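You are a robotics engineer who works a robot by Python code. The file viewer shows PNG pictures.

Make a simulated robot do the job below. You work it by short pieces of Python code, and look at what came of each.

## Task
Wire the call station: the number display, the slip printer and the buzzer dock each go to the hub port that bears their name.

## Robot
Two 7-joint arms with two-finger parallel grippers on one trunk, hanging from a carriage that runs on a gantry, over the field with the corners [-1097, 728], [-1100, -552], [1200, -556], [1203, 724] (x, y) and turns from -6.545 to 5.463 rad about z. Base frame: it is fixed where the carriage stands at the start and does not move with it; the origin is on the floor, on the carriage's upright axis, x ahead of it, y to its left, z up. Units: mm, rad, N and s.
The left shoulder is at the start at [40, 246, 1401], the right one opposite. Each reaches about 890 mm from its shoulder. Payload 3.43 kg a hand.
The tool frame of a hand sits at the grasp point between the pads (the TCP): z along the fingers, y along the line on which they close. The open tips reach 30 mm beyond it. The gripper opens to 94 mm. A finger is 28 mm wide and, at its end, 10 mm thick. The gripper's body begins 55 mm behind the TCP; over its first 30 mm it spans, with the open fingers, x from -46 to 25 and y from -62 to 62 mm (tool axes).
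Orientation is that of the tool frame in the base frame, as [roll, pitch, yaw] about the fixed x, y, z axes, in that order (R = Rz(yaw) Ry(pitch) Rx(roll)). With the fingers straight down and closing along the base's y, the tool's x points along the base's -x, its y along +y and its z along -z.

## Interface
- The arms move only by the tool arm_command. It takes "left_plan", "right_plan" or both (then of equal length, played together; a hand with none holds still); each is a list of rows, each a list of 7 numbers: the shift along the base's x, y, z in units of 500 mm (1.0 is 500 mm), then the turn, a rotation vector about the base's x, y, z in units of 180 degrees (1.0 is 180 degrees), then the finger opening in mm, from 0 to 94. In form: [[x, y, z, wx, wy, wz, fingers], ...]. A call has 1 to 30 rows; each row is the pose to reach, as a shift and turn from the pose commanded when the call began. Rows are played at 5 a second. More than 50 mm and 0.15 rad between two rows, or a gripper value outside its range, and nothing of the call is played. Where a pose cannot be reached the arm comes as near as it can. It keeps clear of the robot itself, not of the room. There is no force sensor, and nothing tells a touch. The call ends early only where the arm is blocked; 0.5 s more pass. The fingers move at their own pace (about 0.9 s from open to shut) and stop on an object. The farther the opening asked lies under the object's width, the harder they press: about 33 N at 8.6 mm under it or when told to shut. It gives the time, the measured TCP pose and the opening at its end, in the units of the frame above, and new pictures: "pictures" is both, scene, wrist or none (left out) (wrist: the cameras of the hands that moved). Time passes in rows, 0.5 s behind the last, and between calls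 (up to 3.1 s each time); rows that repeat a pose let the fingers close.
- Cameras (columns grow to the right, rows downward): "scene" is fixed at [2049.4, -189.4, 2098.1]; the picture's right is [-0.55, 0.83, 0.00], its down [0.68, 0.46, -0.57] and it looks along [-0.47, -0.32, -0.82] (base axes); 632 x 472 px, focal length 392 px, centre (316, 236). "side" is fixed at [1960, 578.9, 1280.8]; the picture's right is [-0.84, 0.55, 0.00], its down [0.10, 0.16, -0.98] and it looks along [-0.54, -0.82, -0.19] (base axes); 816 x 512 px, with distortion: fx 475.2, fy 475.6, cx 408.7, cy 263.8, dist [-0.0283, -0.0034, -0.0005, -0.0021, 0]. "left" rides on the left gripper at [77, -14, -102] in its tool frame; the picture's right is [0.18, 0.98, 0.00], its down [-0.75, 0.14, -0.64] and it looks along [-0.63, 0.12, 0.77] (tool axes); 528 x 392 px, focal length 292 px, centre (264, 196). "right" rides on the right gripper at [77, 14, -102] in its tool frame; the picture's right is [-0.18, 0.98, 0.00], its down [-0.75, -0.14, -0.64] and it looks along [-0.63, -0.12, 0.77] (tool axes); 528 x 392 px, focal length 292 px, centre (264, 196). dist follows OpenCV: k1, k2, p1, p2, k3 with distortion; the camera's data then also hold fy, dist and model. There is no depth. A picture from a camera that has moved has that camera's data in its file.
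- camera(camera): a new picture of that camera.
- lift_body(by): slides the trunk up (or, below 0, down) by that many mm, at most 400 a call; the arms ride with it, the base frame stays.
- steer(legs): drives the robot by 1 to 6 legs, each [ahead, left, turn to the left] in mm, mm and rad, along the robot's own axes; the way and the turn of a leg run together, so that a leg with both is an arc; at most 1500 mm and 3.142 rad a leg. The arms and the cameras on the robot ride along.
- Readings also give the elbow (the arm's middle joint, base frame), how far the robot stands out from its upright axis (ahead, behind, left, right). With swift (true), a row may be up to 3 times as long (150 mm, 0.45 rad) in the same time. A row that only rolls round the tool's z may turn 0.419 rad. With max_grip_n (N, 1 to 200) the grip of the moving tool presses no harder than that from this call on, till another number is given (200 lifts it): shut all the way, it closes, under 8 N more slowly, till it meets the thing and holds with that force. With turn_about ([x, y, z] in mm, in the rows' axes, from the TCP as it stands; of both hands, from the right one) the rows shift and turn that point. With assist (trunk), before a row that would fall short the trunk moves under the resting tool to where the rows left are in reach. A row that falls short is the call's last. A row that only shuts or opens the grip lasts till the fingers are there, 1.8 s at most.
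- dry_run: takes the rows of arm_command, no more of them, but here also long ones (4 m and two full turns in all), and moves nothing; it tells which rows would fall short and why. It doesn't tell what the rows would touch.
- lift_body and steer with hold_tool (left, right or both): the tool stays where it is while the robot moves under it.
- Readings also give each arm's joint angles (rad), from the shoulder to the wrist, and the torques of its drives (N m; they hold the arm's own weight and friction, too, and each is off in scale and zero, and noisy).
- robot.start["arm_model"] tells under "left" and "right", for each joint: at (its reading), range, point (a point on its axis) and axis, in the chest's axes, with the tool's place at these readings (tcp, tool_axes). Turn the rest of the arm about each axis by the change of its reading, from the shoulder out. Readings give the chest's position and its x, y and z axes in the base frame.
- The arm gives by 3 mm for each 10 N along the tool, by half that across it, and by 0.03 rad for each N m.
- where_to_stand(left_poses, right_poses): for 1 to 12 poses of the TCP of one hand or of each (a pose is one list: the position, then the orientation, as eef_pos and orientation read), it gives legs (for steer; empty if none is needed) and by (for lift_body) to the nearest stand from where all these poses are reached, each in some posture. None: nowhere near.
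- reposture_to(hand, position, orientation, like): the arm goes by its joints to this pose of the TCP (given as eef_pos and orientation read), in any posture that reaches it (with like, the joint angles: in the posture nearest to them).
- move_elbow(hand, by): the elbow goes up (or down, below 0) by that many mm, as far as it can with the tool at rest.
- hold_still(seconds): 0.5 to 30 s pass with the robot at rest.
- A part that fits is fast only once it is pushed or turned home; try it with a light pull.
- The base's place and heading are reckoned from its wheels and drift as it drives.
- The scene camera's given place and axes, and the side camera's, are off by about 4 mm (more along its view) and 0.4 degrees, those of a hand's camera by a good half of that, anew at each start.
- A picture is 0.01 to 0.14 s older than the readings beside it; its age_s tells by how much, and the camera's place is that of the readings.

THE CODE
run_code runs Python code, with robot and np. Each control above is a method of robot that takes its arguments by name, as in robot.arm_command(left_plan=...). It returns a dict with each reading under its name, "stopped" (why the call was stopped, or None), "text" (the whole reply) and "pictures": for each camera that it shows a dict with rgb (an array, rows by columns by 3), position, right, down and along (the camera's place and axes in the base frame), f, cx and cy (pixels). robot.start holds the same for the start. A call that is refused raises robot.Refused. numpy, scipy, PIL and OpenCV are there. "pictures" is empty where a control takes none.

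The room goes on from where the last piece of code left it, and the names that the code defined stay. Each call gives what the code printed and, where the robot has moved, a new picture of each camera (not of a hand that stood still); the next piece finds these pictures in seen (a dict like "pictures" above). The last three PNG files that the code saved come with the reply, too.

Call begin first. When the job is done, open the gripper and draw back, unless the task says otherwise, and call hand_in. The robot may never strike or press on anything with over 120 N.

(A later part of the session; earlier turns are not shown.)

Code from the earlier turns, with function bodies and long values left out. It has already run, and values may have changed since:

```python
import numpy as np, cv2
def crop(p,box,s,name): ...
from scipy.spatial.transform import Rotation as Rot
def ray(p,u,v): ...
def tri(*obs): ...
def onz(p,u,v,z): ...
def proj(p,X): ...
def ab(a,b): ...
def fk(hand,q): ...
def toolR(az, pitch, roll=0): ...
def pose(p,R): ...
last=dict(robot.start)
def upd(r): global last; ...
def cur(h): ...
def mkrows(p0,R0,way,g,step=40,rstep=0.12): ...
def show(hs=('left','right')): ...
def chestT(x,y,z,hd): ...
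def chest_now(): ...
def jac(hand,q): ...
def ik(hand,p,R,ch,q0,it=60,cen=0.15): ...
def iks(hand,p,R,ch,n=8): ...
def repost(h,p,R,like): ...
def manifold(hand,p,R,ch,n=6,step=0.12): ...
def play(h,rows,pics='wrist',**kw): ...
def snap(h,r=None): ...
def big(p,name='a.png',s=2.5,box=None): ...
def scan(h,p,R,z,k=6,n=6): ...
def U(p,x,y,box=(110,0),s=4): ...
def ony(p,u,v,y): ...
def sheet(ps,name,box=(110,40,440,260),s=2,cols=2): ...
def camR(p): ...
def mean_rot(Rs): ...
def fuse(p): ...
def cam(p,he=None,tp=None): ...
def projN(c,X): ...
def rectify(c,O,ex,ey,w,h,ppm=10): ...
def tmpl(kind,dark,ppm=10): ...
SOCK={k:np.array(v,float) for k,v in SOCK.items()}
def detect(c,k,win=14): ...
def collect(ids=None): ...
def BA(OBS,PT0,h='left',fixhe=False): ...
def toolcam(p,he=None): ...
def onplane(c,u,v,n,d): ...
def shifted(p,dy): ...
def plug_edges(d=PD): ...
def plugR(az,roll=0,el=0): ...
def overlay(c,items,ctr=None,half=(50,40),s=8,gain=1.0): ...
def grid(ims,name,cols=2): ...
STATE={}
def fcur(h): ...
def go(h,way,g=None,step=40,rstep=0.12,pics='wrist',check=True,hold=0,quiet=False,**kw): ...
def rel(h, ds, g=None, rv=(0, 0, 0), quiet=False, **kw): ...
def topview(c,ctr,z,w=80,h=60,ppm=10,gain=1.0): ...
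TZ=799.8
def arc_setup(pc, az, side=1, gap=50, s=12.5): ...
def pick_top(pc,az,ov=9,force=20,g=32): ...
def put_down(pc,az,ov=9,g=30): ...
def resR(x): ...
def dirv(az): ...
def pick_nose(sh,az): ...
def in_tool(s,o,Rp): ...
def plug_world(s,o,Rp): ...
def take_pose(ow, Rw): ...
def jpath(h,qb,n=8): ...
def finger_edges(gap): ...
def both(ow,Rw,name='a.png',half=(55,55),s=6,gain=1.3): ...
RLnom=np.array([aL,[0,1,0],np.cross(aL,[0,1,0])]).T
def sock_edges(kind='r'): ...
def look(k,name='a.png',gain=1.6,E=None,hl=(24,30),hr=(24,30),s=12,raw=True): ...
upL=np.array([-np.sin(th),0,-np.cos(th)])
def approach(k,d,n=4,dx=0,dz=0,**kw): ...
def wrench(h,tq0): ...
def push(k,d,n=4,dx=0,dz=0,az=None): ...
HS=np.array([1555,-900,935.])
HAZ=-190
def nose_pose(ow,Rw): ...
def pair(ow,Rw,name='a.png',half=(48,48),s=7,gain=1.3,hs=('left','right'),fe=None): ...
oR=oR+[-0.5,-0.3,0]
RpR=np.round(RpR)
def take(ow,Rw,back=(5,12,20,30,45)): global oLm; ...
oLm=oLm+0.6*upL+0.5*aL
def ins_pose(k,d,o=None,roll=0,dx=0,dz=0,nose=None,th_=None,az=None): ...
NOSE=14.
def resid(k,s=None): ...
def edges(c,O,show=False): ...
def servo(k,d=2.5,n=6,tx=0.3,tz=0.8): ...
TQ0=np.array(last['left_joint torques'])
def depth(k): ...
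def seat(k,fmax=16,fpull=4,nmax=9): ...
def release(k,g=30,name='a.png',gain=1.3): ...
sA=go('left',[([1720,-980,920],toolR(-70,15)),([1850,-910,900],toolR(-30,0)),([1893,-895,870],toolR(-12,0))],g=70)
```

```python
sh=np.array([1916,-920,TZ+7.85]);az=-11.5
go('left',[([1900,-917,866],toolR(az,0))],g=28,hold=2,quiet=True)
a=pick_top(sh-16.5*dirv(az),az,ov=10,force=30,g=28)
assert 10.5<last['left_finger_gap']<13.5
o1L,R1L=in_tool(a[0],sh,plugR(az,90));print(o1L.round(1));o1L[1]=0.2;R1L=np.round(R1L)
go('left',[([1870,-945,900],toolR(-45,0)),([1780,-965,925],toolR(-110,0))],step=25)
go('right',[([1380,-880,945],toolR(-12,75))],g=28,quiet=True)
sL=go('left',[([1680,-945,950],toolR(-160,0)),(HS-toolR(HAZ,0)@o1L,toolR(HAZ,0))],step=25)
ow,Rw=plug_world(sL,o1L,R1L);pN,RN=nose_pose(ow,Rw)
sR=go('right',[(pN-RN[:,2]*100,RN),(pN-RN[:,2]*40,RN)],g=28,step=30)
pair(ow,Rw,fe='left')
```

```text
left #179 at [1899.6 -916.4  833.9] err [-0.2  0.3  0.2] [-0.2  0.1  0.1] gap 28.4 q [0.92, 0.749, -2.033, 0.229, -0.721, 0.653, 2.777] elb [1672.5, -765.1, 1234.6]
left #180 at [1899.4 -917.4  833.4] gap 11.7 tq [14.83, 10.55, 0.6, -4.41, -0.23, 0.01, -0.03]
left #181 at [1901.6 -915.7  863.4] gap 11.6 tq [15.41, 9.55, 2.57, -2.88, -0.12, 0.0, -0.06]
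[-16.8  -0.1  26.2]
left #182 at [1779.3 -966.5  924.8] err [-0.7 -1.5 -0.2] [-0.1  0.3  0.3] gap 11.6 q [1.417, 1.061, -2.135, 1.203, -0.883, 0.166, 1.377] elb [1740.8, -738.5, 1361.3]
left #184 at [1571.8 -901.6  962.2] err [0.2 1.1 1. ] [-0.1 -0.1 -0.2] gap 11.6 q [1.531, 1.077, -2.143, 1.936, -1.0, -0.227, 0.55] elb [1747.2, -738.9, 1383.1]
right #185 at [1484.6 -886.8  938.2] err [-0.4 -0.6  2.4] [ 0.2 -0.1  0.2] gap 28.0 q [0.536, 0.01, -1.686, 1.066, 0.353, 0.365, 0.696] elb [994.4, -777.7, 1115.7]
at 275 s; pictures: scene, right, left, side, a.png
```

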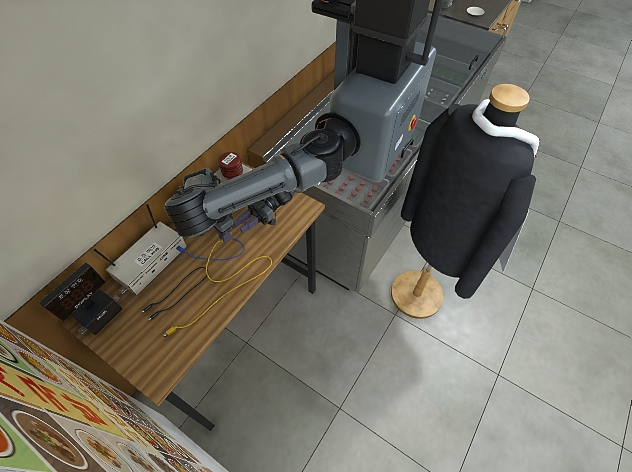

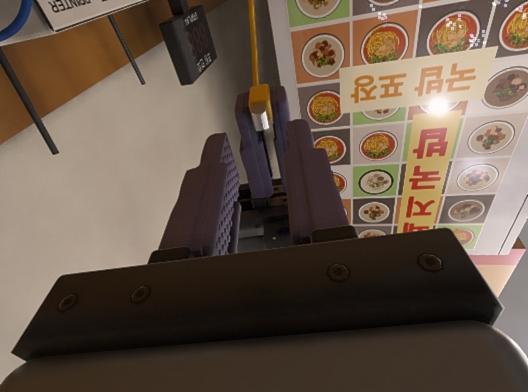

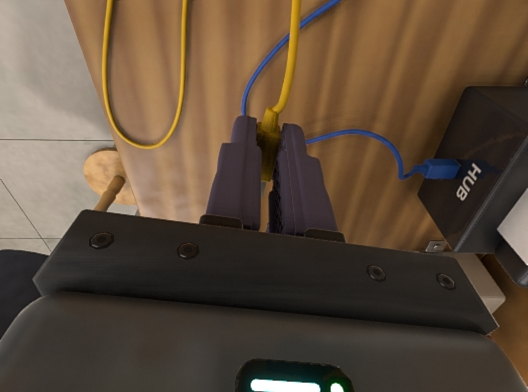

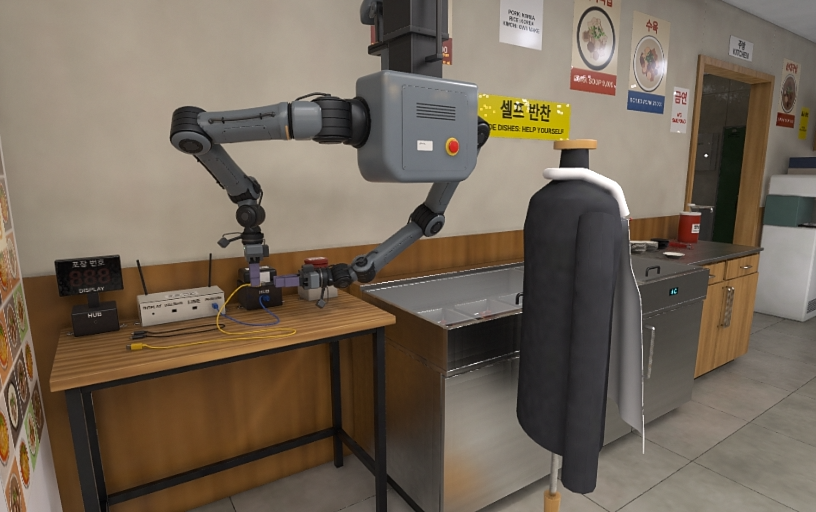

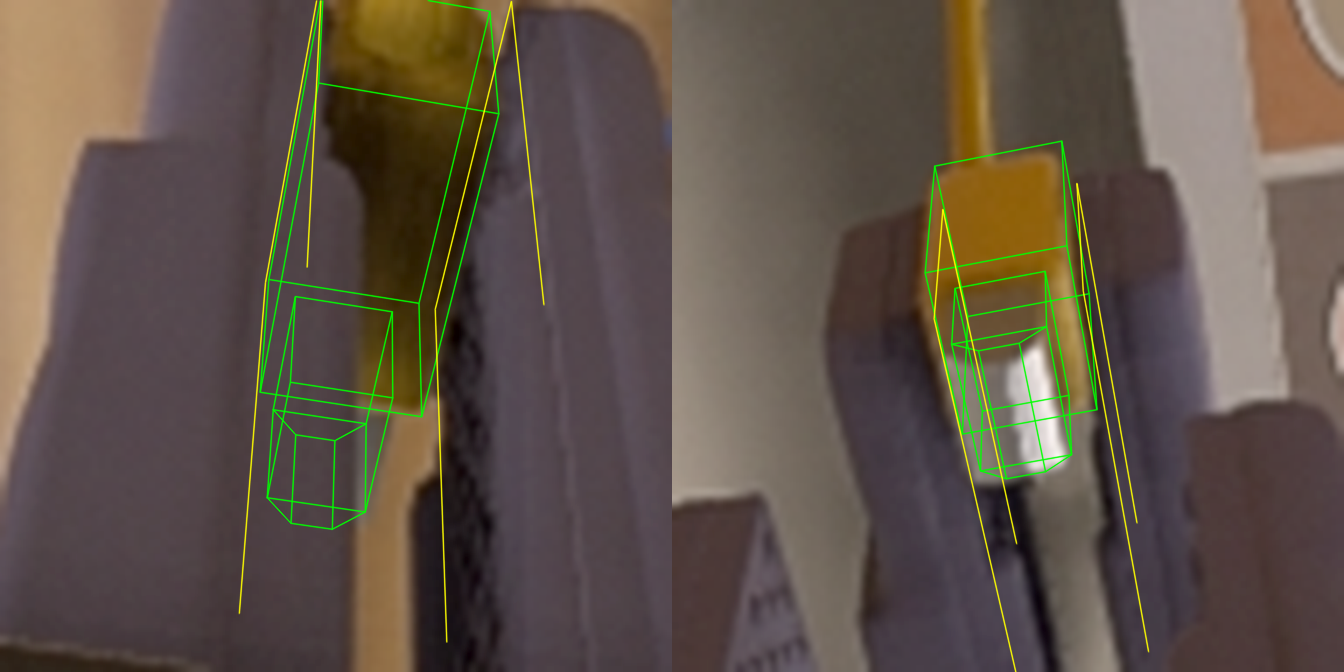

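```python
def regrip1(ow,Rw,roll=90):
    global oR,RpR
    pN,RN=nose_pose(ow,Rw)
    go('right',[(pN-RN[:,2]*14,RN)],step=12,quiet=True)
    s0=go('right',[(pN-RN[:,2]*3,RN)],step=4,quiet=True)
    s0=go('right',[(pN+RN[:,2]*0.3,RN)],step=2);print(in_tool(s0,ow,Rw)[0].round(1))
    assert 28.8<in_tool(s0,ow,Rw)[0][2]<33
    s1=rel('right',[[0,0,0]]*3,g=0,max_grip_n=33)
    assert 5<last['right_finger_gap']<9
    oR=(in_tool(s1,ow,Rw)[0]+in_tool(s0,ow,Rw)[0])/2;oR[1]=0.1;RpR=np.round(in_tool(s1,ow,Rw)[1])
    rel('left',[[0,0,0]]*3,g=34,quiet=True)
    rel('left',[[0,0,z] for z in(5,12,22,35)],quiet=True)
    tr,Rr=fcur('right')
    sR=go('right',[(tr,Rr@Rot.from_euler('z',roll,degrees=True).as_matrix())],rstep=0.14)
    ow,Rw=plug_world(sR,oR,RpR);pT,RT,Bw=take_pose(ow,Rw)
    go('left',[(pT-RT[:,2]*42,RT)],step=15,quiet=True)
    go('left',[(pT-RT[:,2]*20,RT)],step=10)
    pair(ow,Rw,fe='left')
    return ow,Rw,RT
ow,Rw,RT=regrip1(ow-RN[:,1]*0.4+[0,0,0.4],Rw)
```

```text
right #190 at [1522.7 -894.   935.4] err [-1.9 -0.2 -0.9] [-0.3  0.  -0.2] gap 28.0 q [0.525, -0.129, -1.656, 0.88, 0.33, 0.41, 0.691] elb [1043.6, -770.4, 1120.3]
[-0.8  0.7 32.9]
right #191 at [1523.9 -893.3  935.5] gap 6.5 tq [13.51, -11.11, 6.36, 6.44, 1.63, 0.34, 0.04]
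right #194 at [1523.7 -893.   935.8] err [-0.2  1.7  0.1] [ 0.3 -0.1 -0.1] gap 6.5 q [0.344, -0.15, -1.189, 0.901, -0.147, 0.438, 1.775] elb [1040.7, -729.0, 1098.7]
left #196 at [1586.9 -905.2  971.4] err [-1.   0.4 -0.6] [ 0.   0.2 -0.1] gap 33.9 q [1.538, 1.201, -2.133, 1.785, -0.888, 0.201, 0.297] elb [1766.0, -699.2, 1381.8]
at 286 s; pictures: scene, right, left, side, a.png
```

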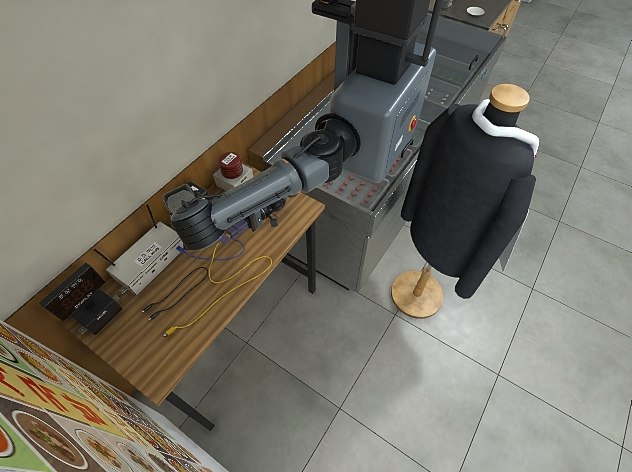

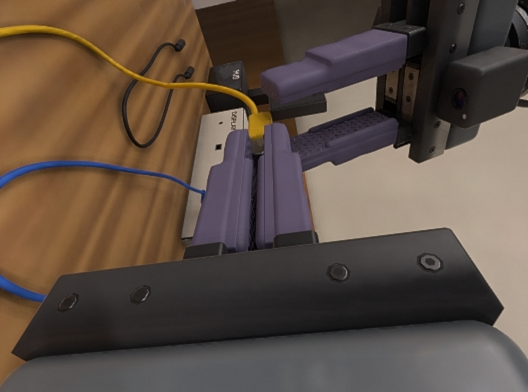

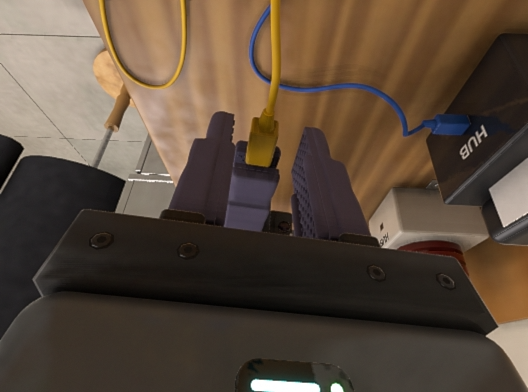

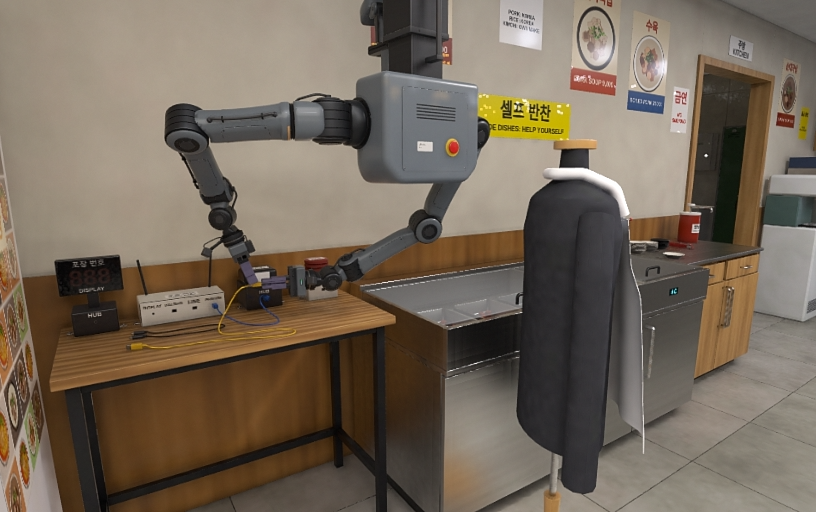

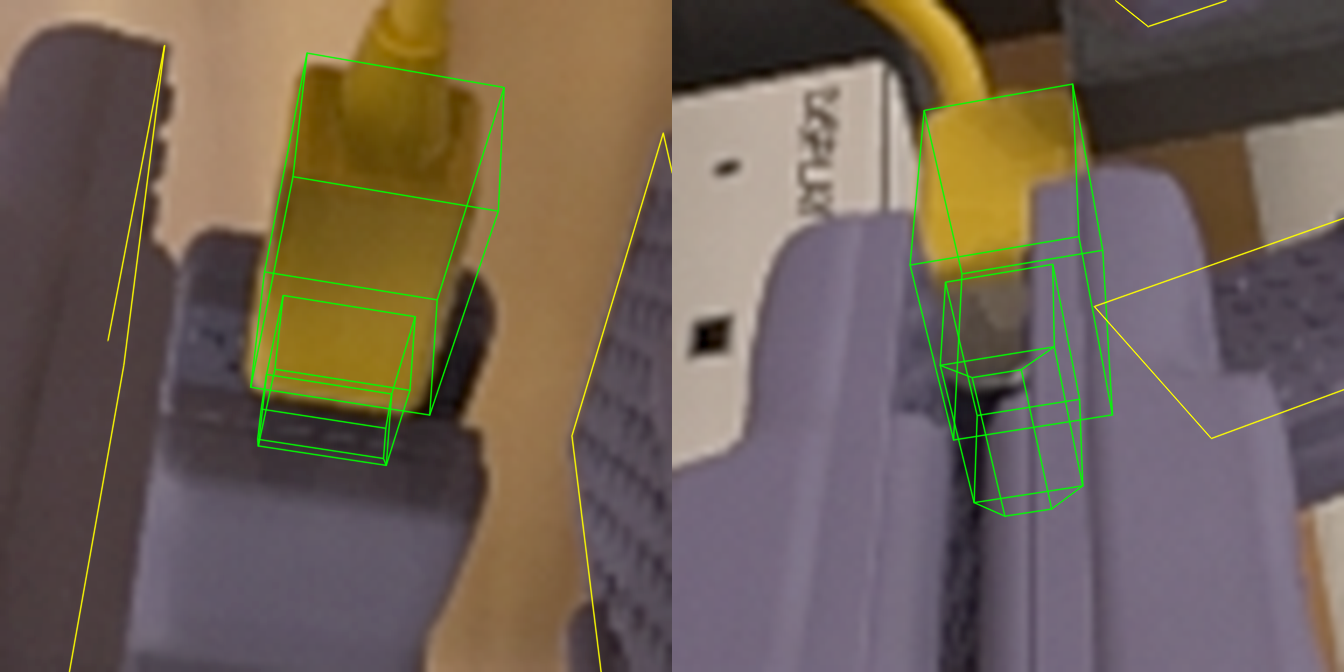

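```python
take(ow-RT[:,1]*0.7,Rw)
```

```text
left #200 at [1580.7 -904.   952.8] err [-0.8 -0.3 -0.3] [ 0.2 -0.2  0.4] gap 33.9 q [1.489, 1.171, -2.133, 1.768, -0.846, 0.178, 0.312] elb [1758.0, -708.9, 1375.1]
plug in left [-18.6  -0.6  24.3] want [-19.1   0.   24.9]
left #201 at [1581.  -904.4  952.8] gap 14.0 tq [13.82, 0.81, 8.27, 2.25, 0.41, 0.23, -0.02]
oLm [-18.8   0.3  24.4]
at 293 s; pictures: scene, right, left, side, a.png
```

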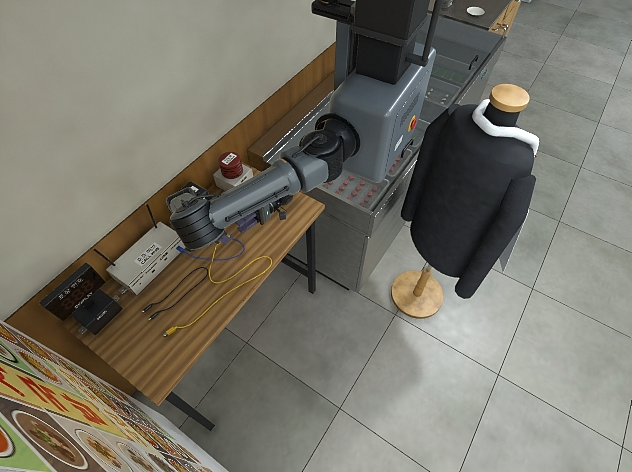

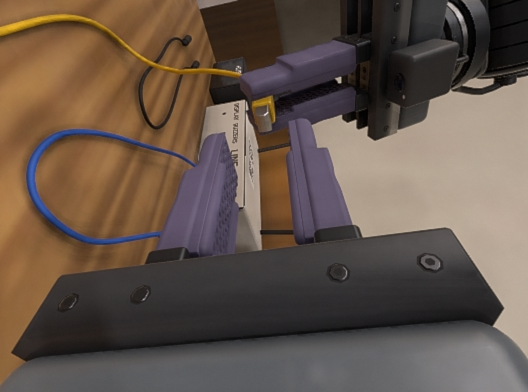

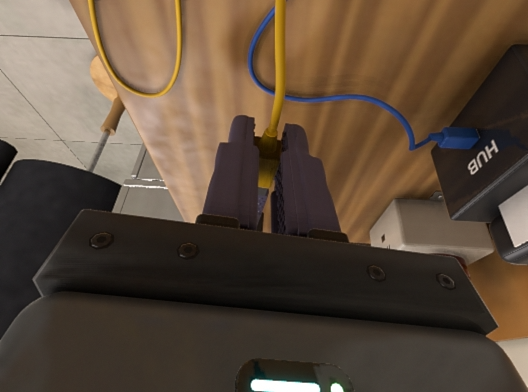

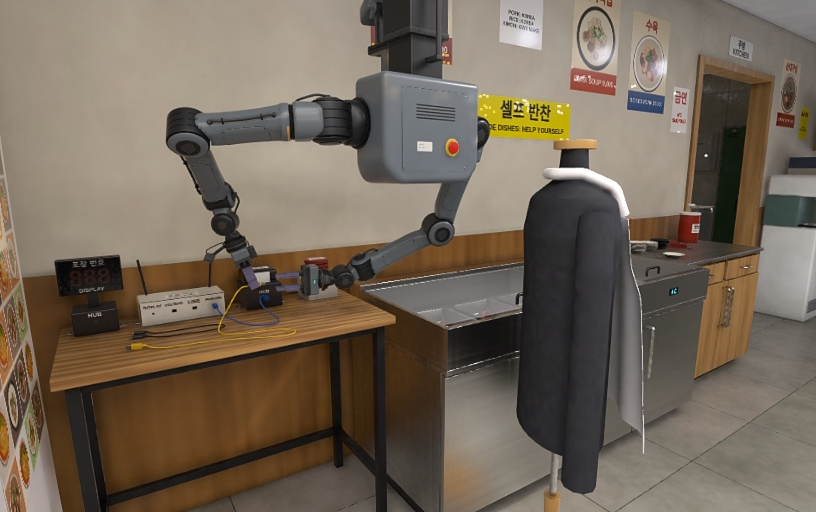

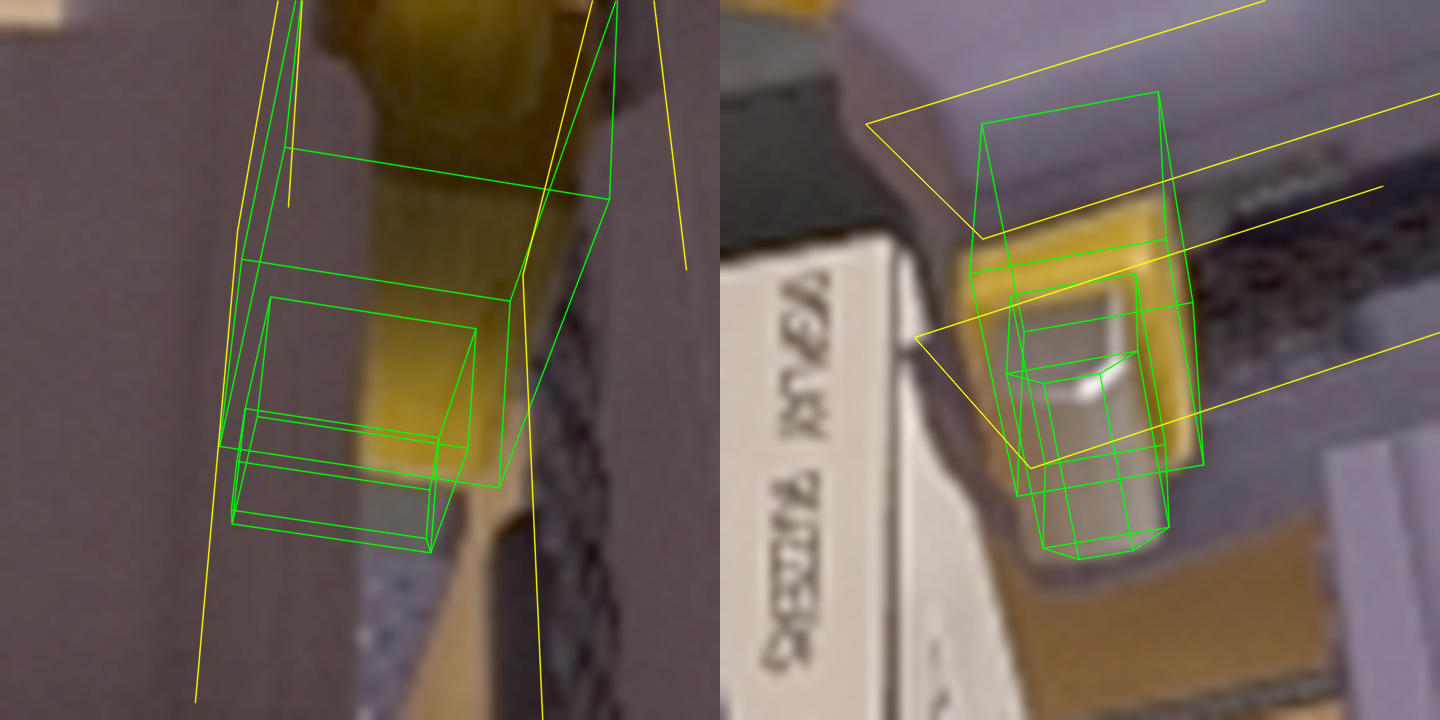

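```python
oLm=oLm-0.6*upL
tr,Rr=fcur('right')
go('right',[(tr-Rr[:,2]*70,Rr),([1300,-900,960],toolR(-25,55))],g=60,rstep=0.14,quiet=True)
go('right',[([1100,-965,965],toolR(-42,35))])
sL=go('left',[([1480,-920,925],toolR(-160,20)),([1340,-950,895],toolR(-115,20)),([1272,-985,870],toolR(-90,20)),ins_pose('buz',20)],step=28)
resid('buz');look('buz',gain=1.2)
```

```text
right #208 at [1101.1 -963.9  965.5] err [1.1 1.1 0.5] [-0.1 -0.  -0.2] gap 59.9 q [0.7, 0.955, -1.372, 2.075, -0.517, -0.646, 1.286] elb [708.0, -773.9, 1243.8]
left #209 at [ 1270.  -1022.1   859.2] err [ 0.4 -0.7  1.6] [-0.2 -0.2  0.2] gap 13.9 q [0.986, 0.291, -1.707, 1.386, -0.871, -0.763, 2.361] elb [1534.2, -846.5, 1223.5]
socket seen off by [-0.04  1.01]  nose rel seen socket: dx 0.68 dz 0.70, 19.2 before face
shoulder rel socket [ 0.65 33.25  1.66] axis [-0.    -1.     0.003] wide [ 1.    -0.     0.003]
at 301 s; pictures: scene, right, left, side, a.png
```

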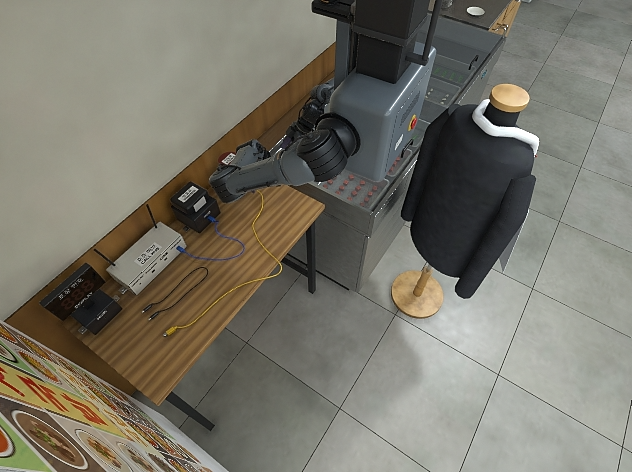

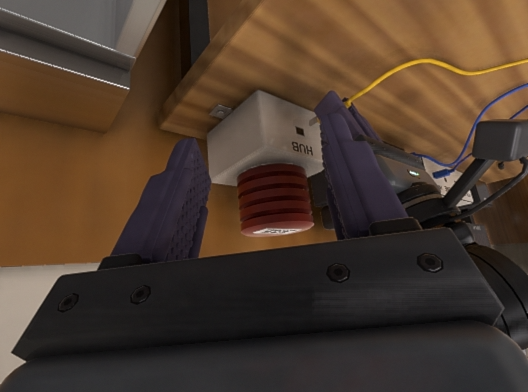

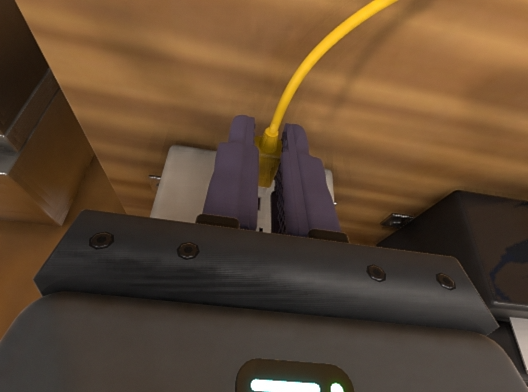

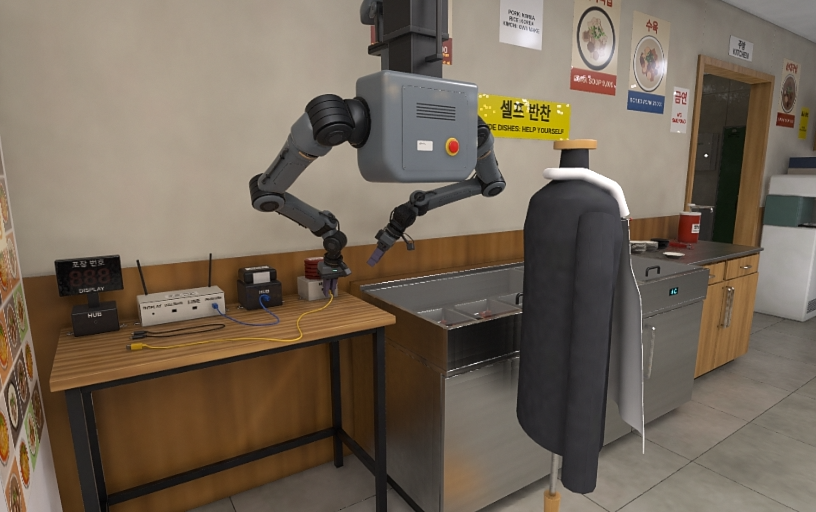

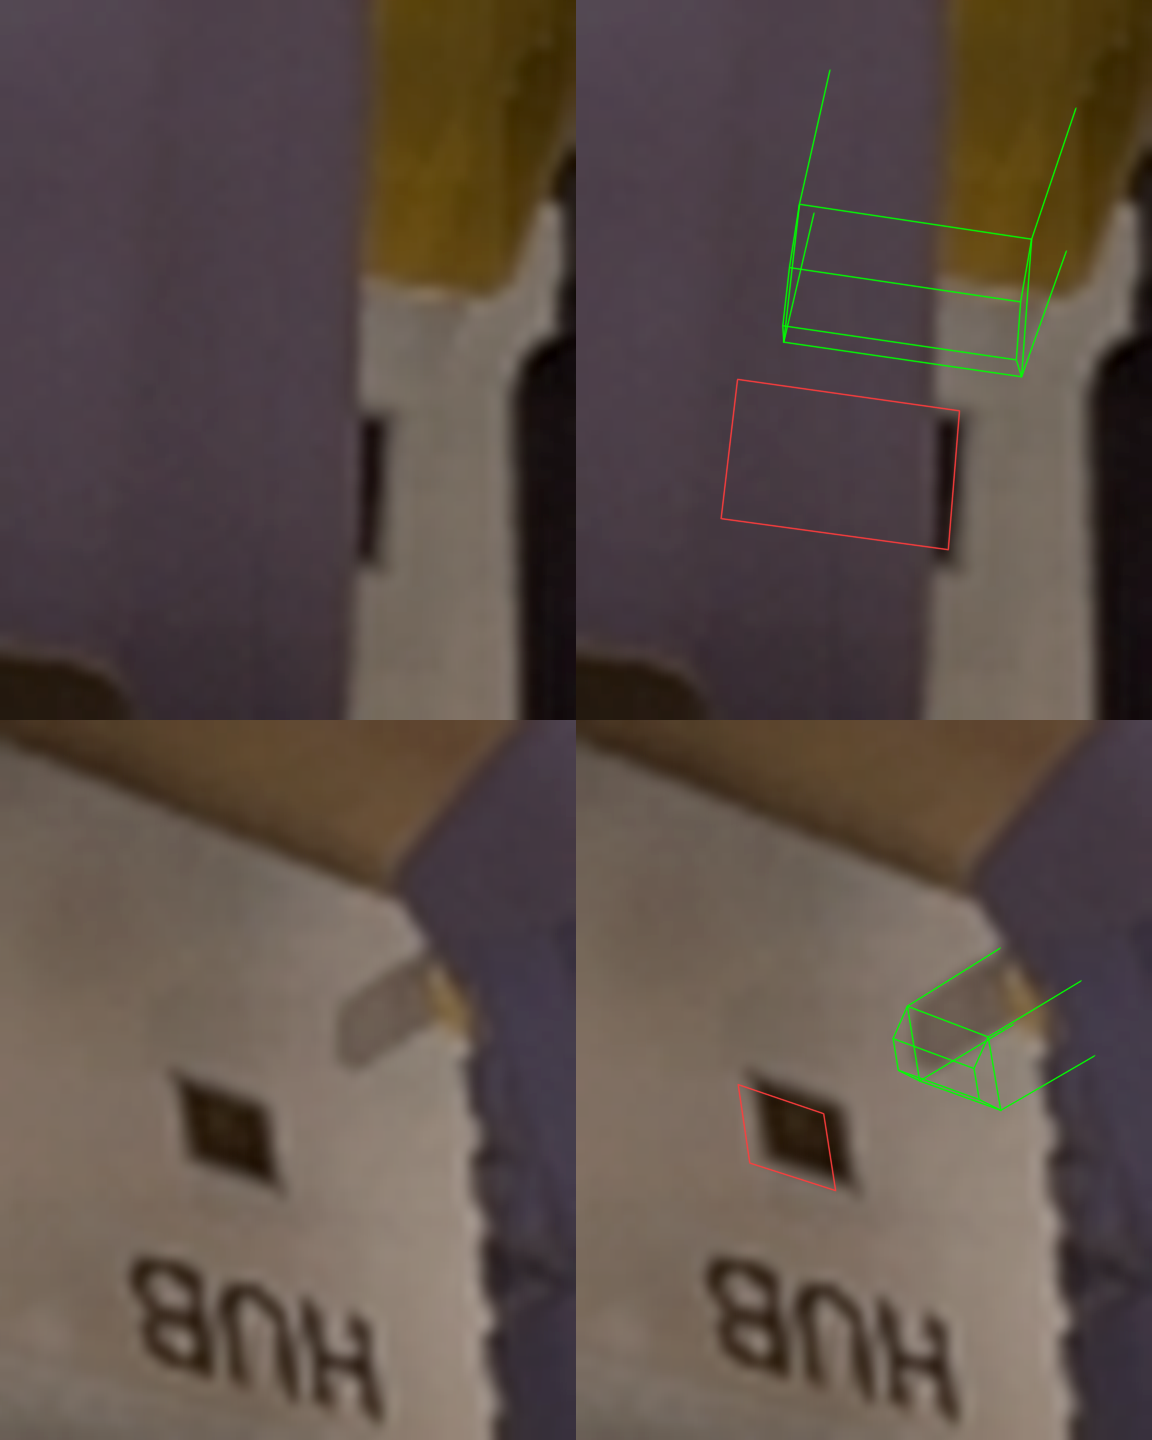

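```python
dx,dz,dy=resid('buz')
rel('left',[np.array([-dx,-(dy-7),-dz])*f for f in(.3,.6,1,1)],quiet=True);dx,dz,dy=resid('buz')
rel('left',[np.array([-dx*.7,-(dy-3),-dz*.6])*f for f in(.5,1,1)],quiet=True)
print(servo('buz',tx=0.45,n=4))
look('buz','b.png',gain=1.2)
def start_in(k):
    global TQ0
    TQ0=np.array(last['left_joint torques'])
    for i in range(5):
        push(k,2.5,n=2)
        if wrench('left',TQ0)[1]<-7 or depth(k)<NOSE-5.5: break
    return depth(k)<NOSE-4
print(start_in('buz'));look('buz',gain=1.2)
```

```text
socket seen off by [-0.04  1.01]  nose rel seen socket: dx 0.68 dz 0.70, 19.2 before face
socket seen off by [-0.24 -0.49]  nose rel seen socket: dx 0.85 dz 1.04, 8.4 before face
socket seen off by [0.01 0.31]  nose rel seen socket: dx -0.03 dz -0.09, 2.1 before face
True
shoulder rel socket [ 0.   16.13  0.16] axis [-0.002 -1.     0.004] wide [ 1.    -0.002  0.003]
#214 shoulder rel socket [ 0.3 14.3 -0.1] F [-0.4 -0.6  0.7] gap 13.9
#215 shoulder rel socket [ 0.3 11.4 -0. ] F [-1.9 -4.  -4.1] gap 13.9
#216 shoulder rel socket [-0.1 10.7  0.6] F [-2.  -4.6 -5. ] gap 13.9
#217 shoulder rel socket [ 0.4  8.1 -0.1] F [-2.6 -5.7 -5.2] gap 13.9
True
shoulder rel socket [ 0.39  8.1  -0.06] axis [-0.    -1.     0.005] wide [1.    0.    0.004]
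at 306 s; pictures: scene, left, side, b.png, a.png
```

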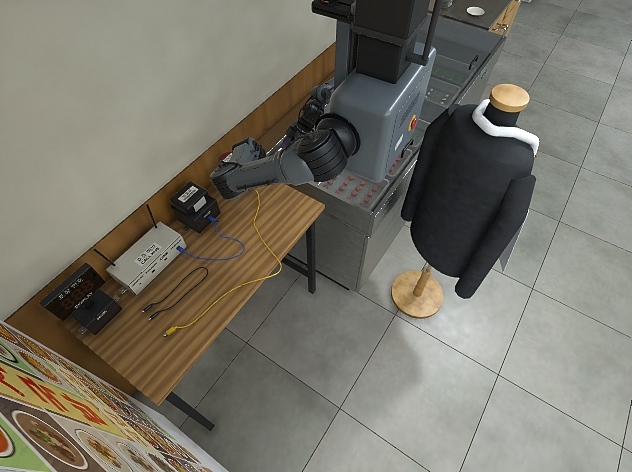

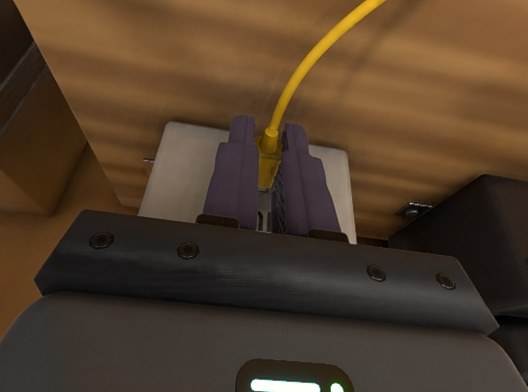

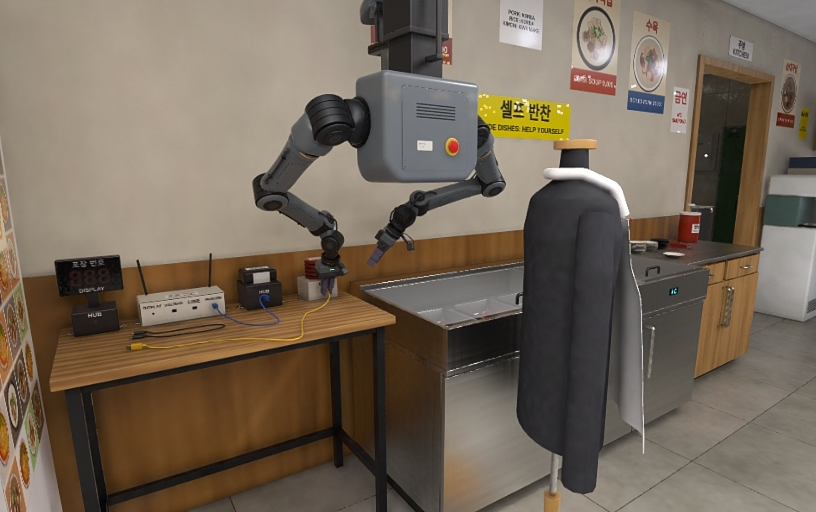

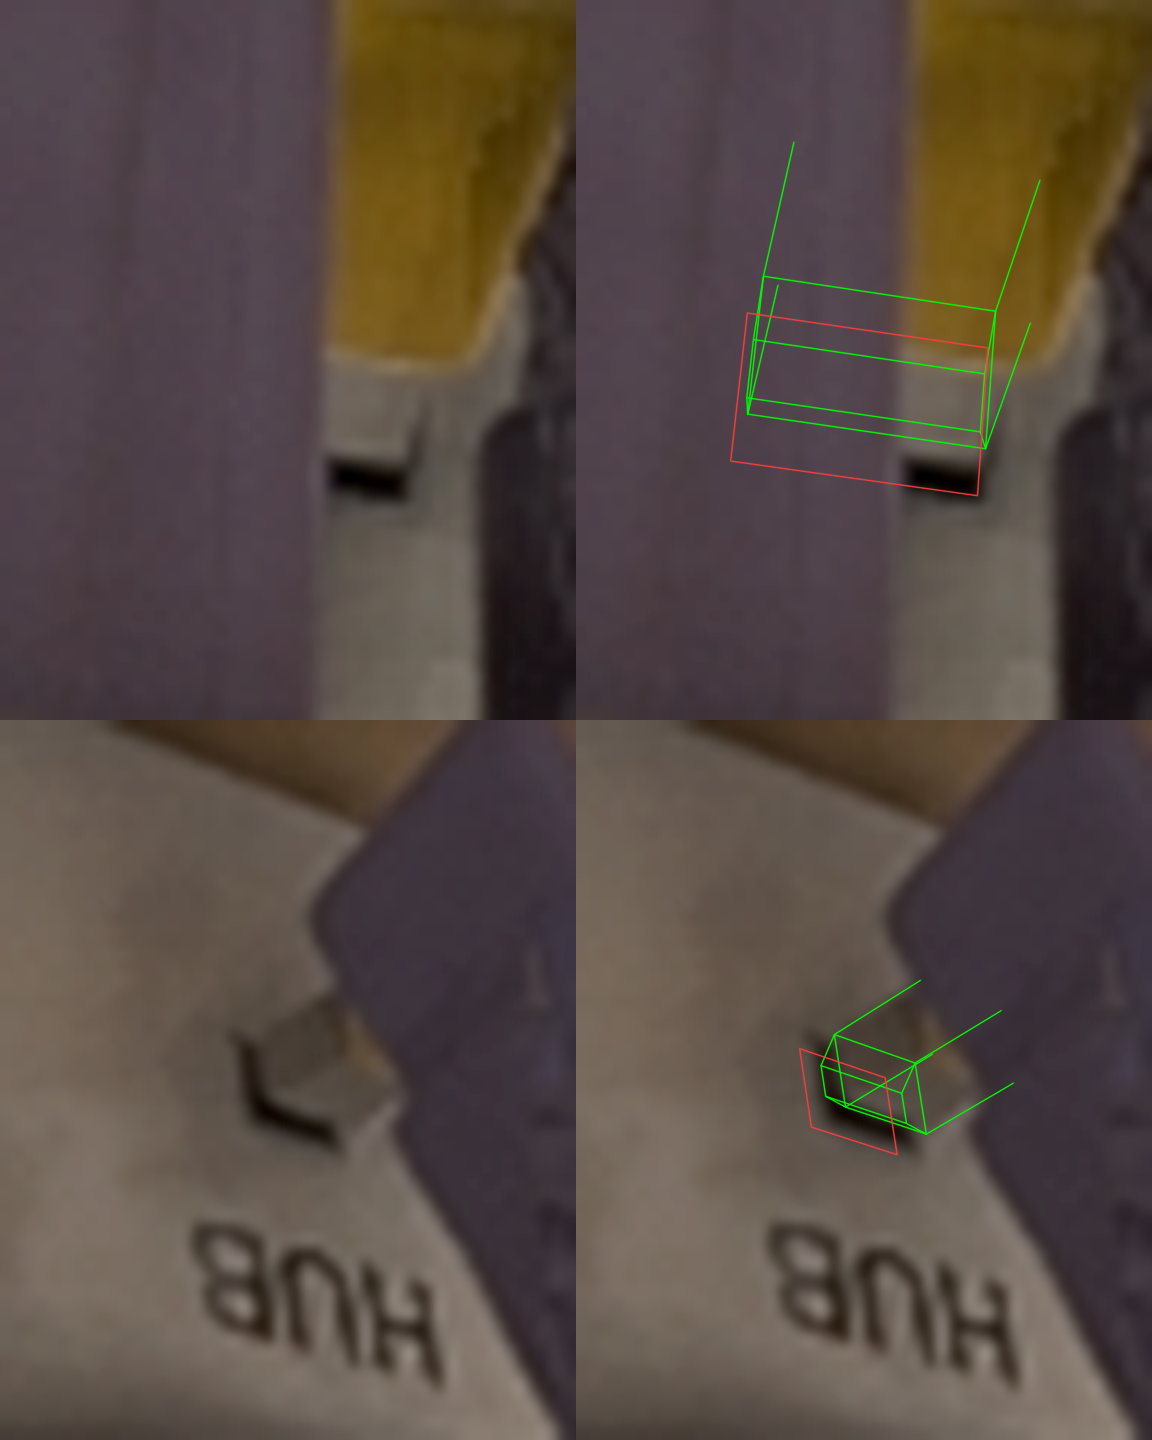

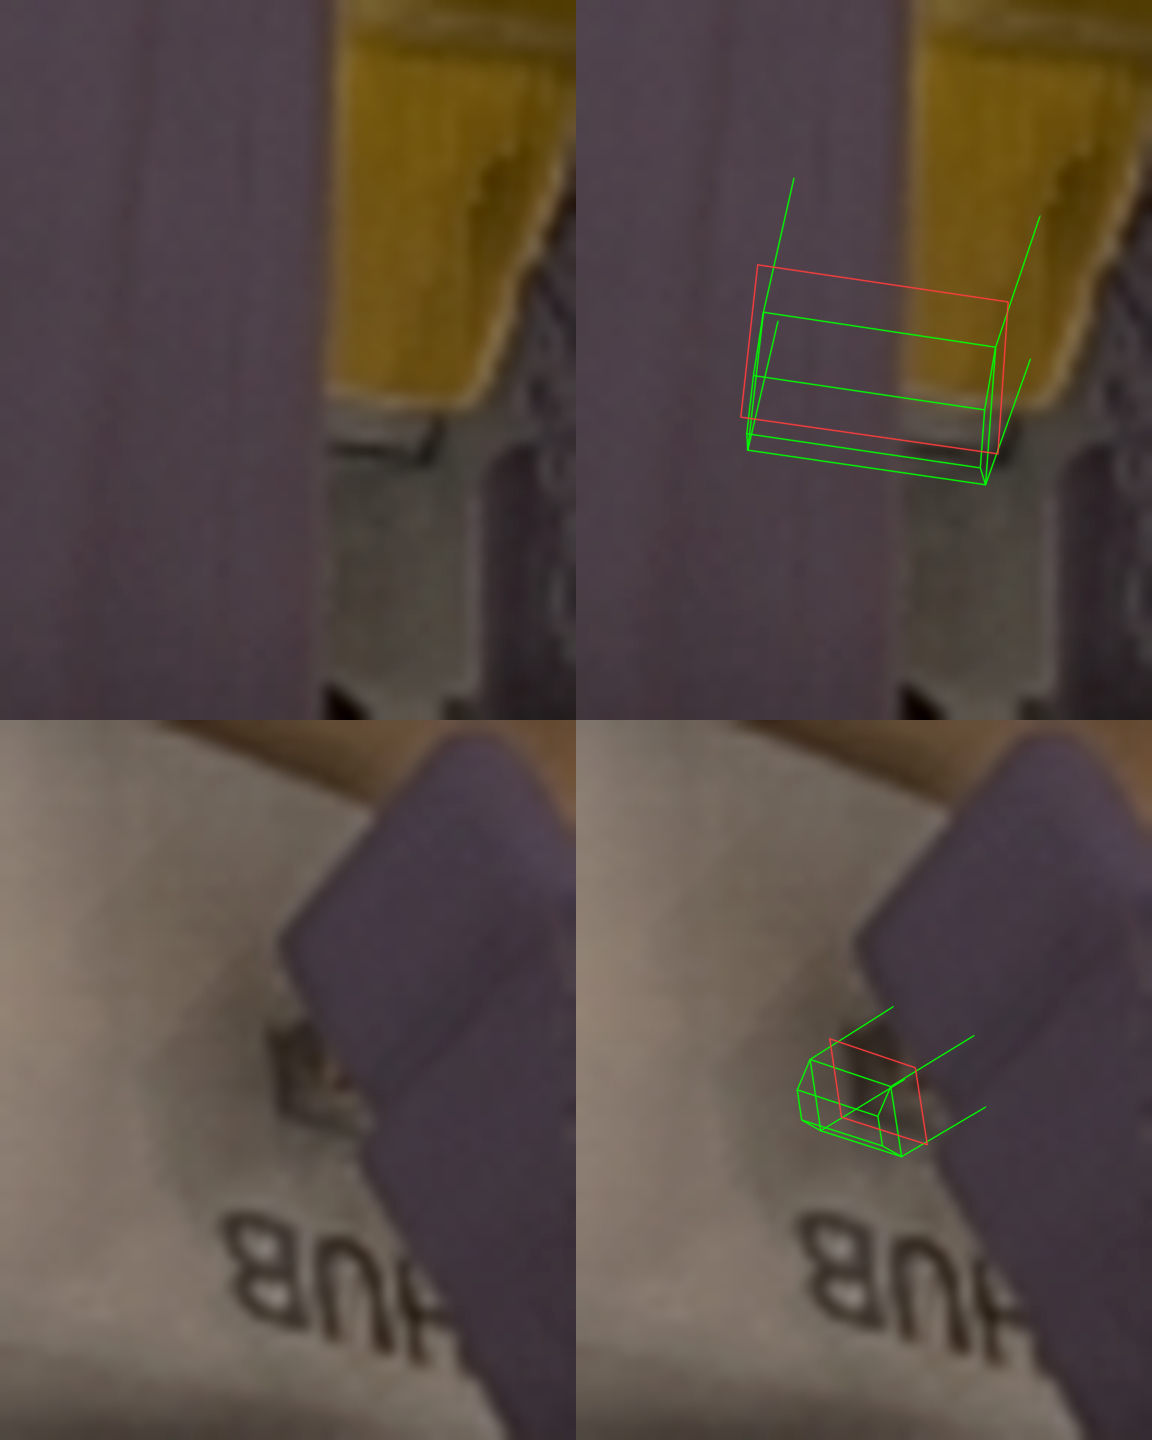

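```python
ok=seat('buz')
if ok:
    if wrench('left',TQ0)[1]>0: push('buz',2,n=2)
    release('buz')
```

```text
#219 shoulder rel socket [ 0.1  7.  -0.1] F [-1.2 -6.5 -3.9] gap 13.9
#220 shoulder rel socket [-0.2  6.3  0. ] F [-2.1 -9.8 -5.8] gap 13.9
#221 shoulder rel socket [-0.7  4.7  0.9] F [ -3.7 -13.1  -8. ] gap 13.9
#222 shoulder rel socket [-0.9  1.   0.2] F [ -3.1 -11.1  -7.1] gap 13.9
#223 shoulder rel socket [-0.7  0.6 -0.1] F [ -4.4 -14.5  -8.8] gap 13.9
#224 shoulder rel socket [-0.9  1.2 -0.1] F [ -2.7 -17.4  -8.3] gap 13.9
#225 shoulder rel socket [-0.8  0.4  0.5] F [ -3.8 -15.9  -9.2] gap 13.9
#226 shoulder rel socket [-0.6  0.5  0.6] F [ -3.  -10.4  -6.9] gap 13.9
#227 shoulder rel socket [-0.6  1.4  0.3] F [ 0.1 -2.6 -1.5] gap 13.9
#228 shoulder rel socket [-0.9  0.8 -0. ] F [-0.4 -2.1 -2.9] gap 13.9
#229 shoulder rel socket [-0.3  1.  -0.3] F [ 0.8  2.5 -0.4] gap 13.9
#230 shoulder rel socket [-0.2  1.5  0.2] F [1.6 5.2 0.6] gap 13.9
moved under pull 0.3
#231 shoulder rel socket [-0.7 -0.1  0.5] F [ -4.3 -18.6 -11.9] gap 13.9
#232 shoulder rel socket [-0.3  1.  -0.1] F [-1.7 -1.4 -3.6] gap 13.9
left #234 at [ 1269.8 -1040.7   894.4] gap 29.9 tq [18.84, -1.46, 8.23, 4.63, 0.29, -0.24, -0.02]
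at 319 s; pictures: scene, left, side, a.png
```

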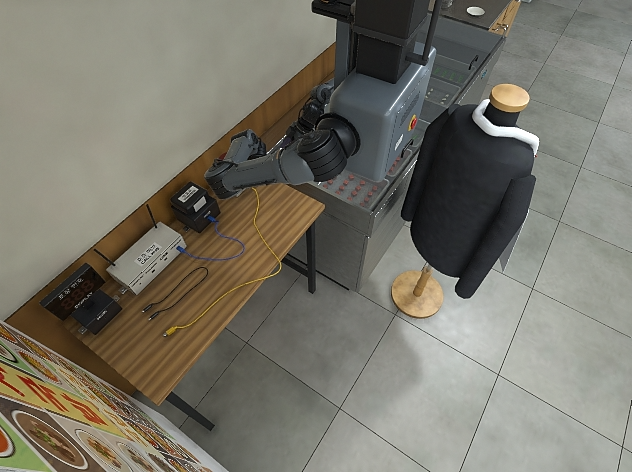

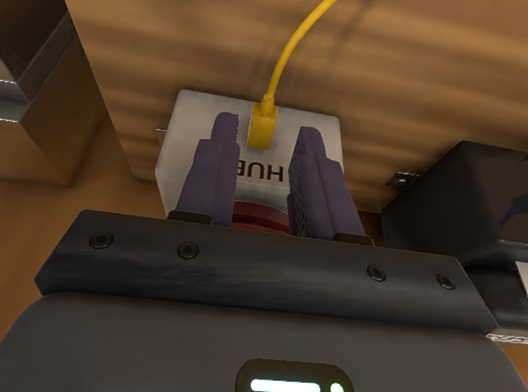

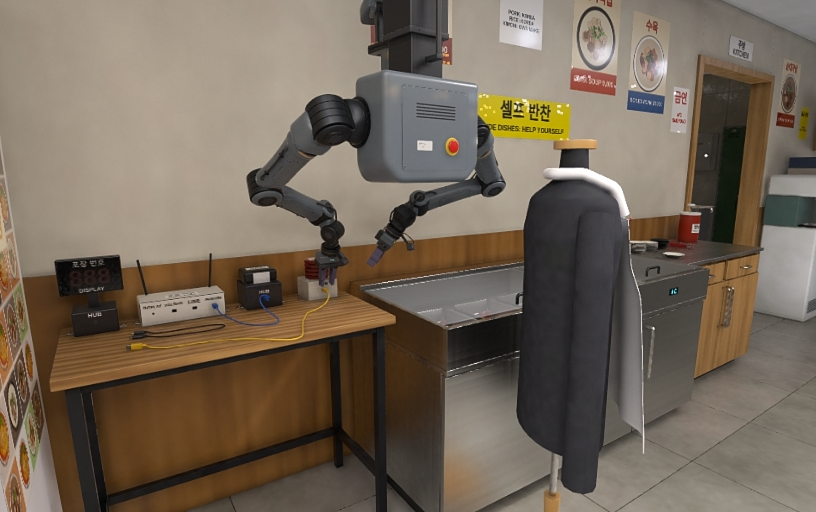

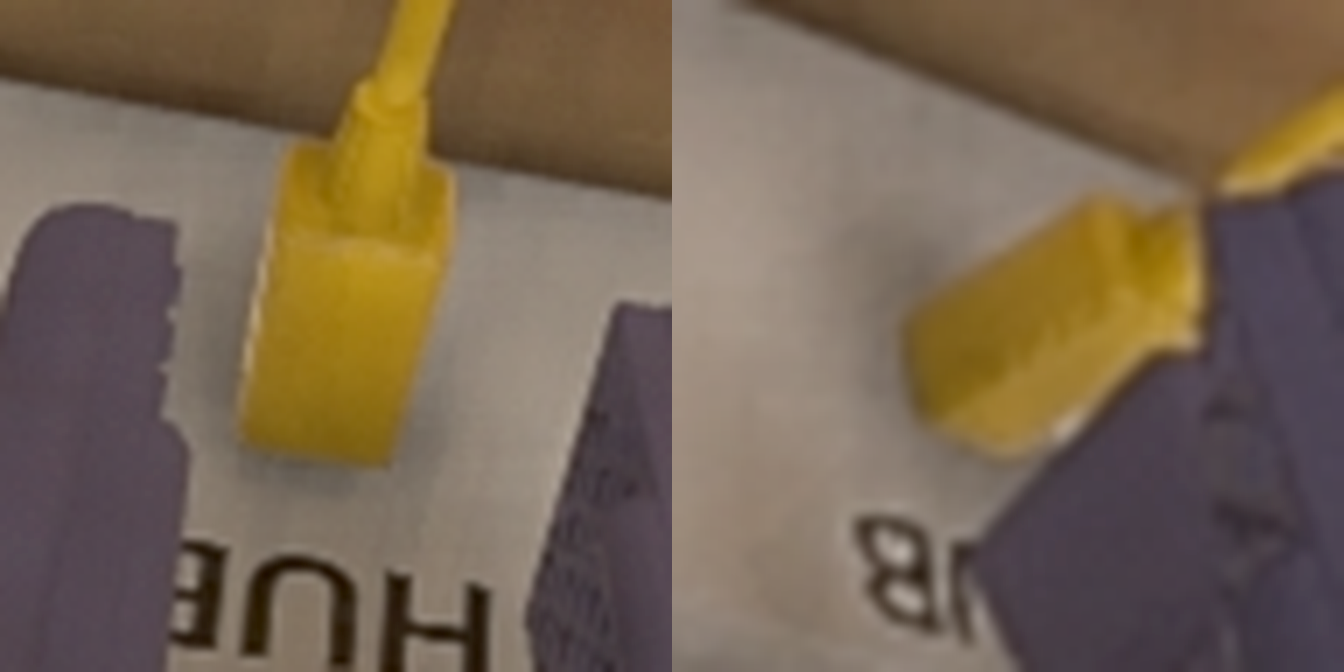

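```python
go('left',[([1290,-990,930],toolR(-90,20)),([1600,-930,950],toolR(-70,15))],quiet=True)
sA=go('left',[([1850,-890,900],toolR(-30,0)),([1905,-878,868],toolR(-15,0))],g=34)
grid([topview(cam(sA),(1910,-880),815.3,100,70)],'a.png',1)
```

```text
left #237 at [1906.2 -877.1  868.4] err [1.2 0.9 0.4] [0.1 0.4 0.1] gap 33.8 q [0.901, 1.084, -1.592, 0.698, -0.925, 0.255, 2.512] elb [1740.5, -700.2, 1291.7]
at 324 s; pictures: scene, left, side, a.png
```

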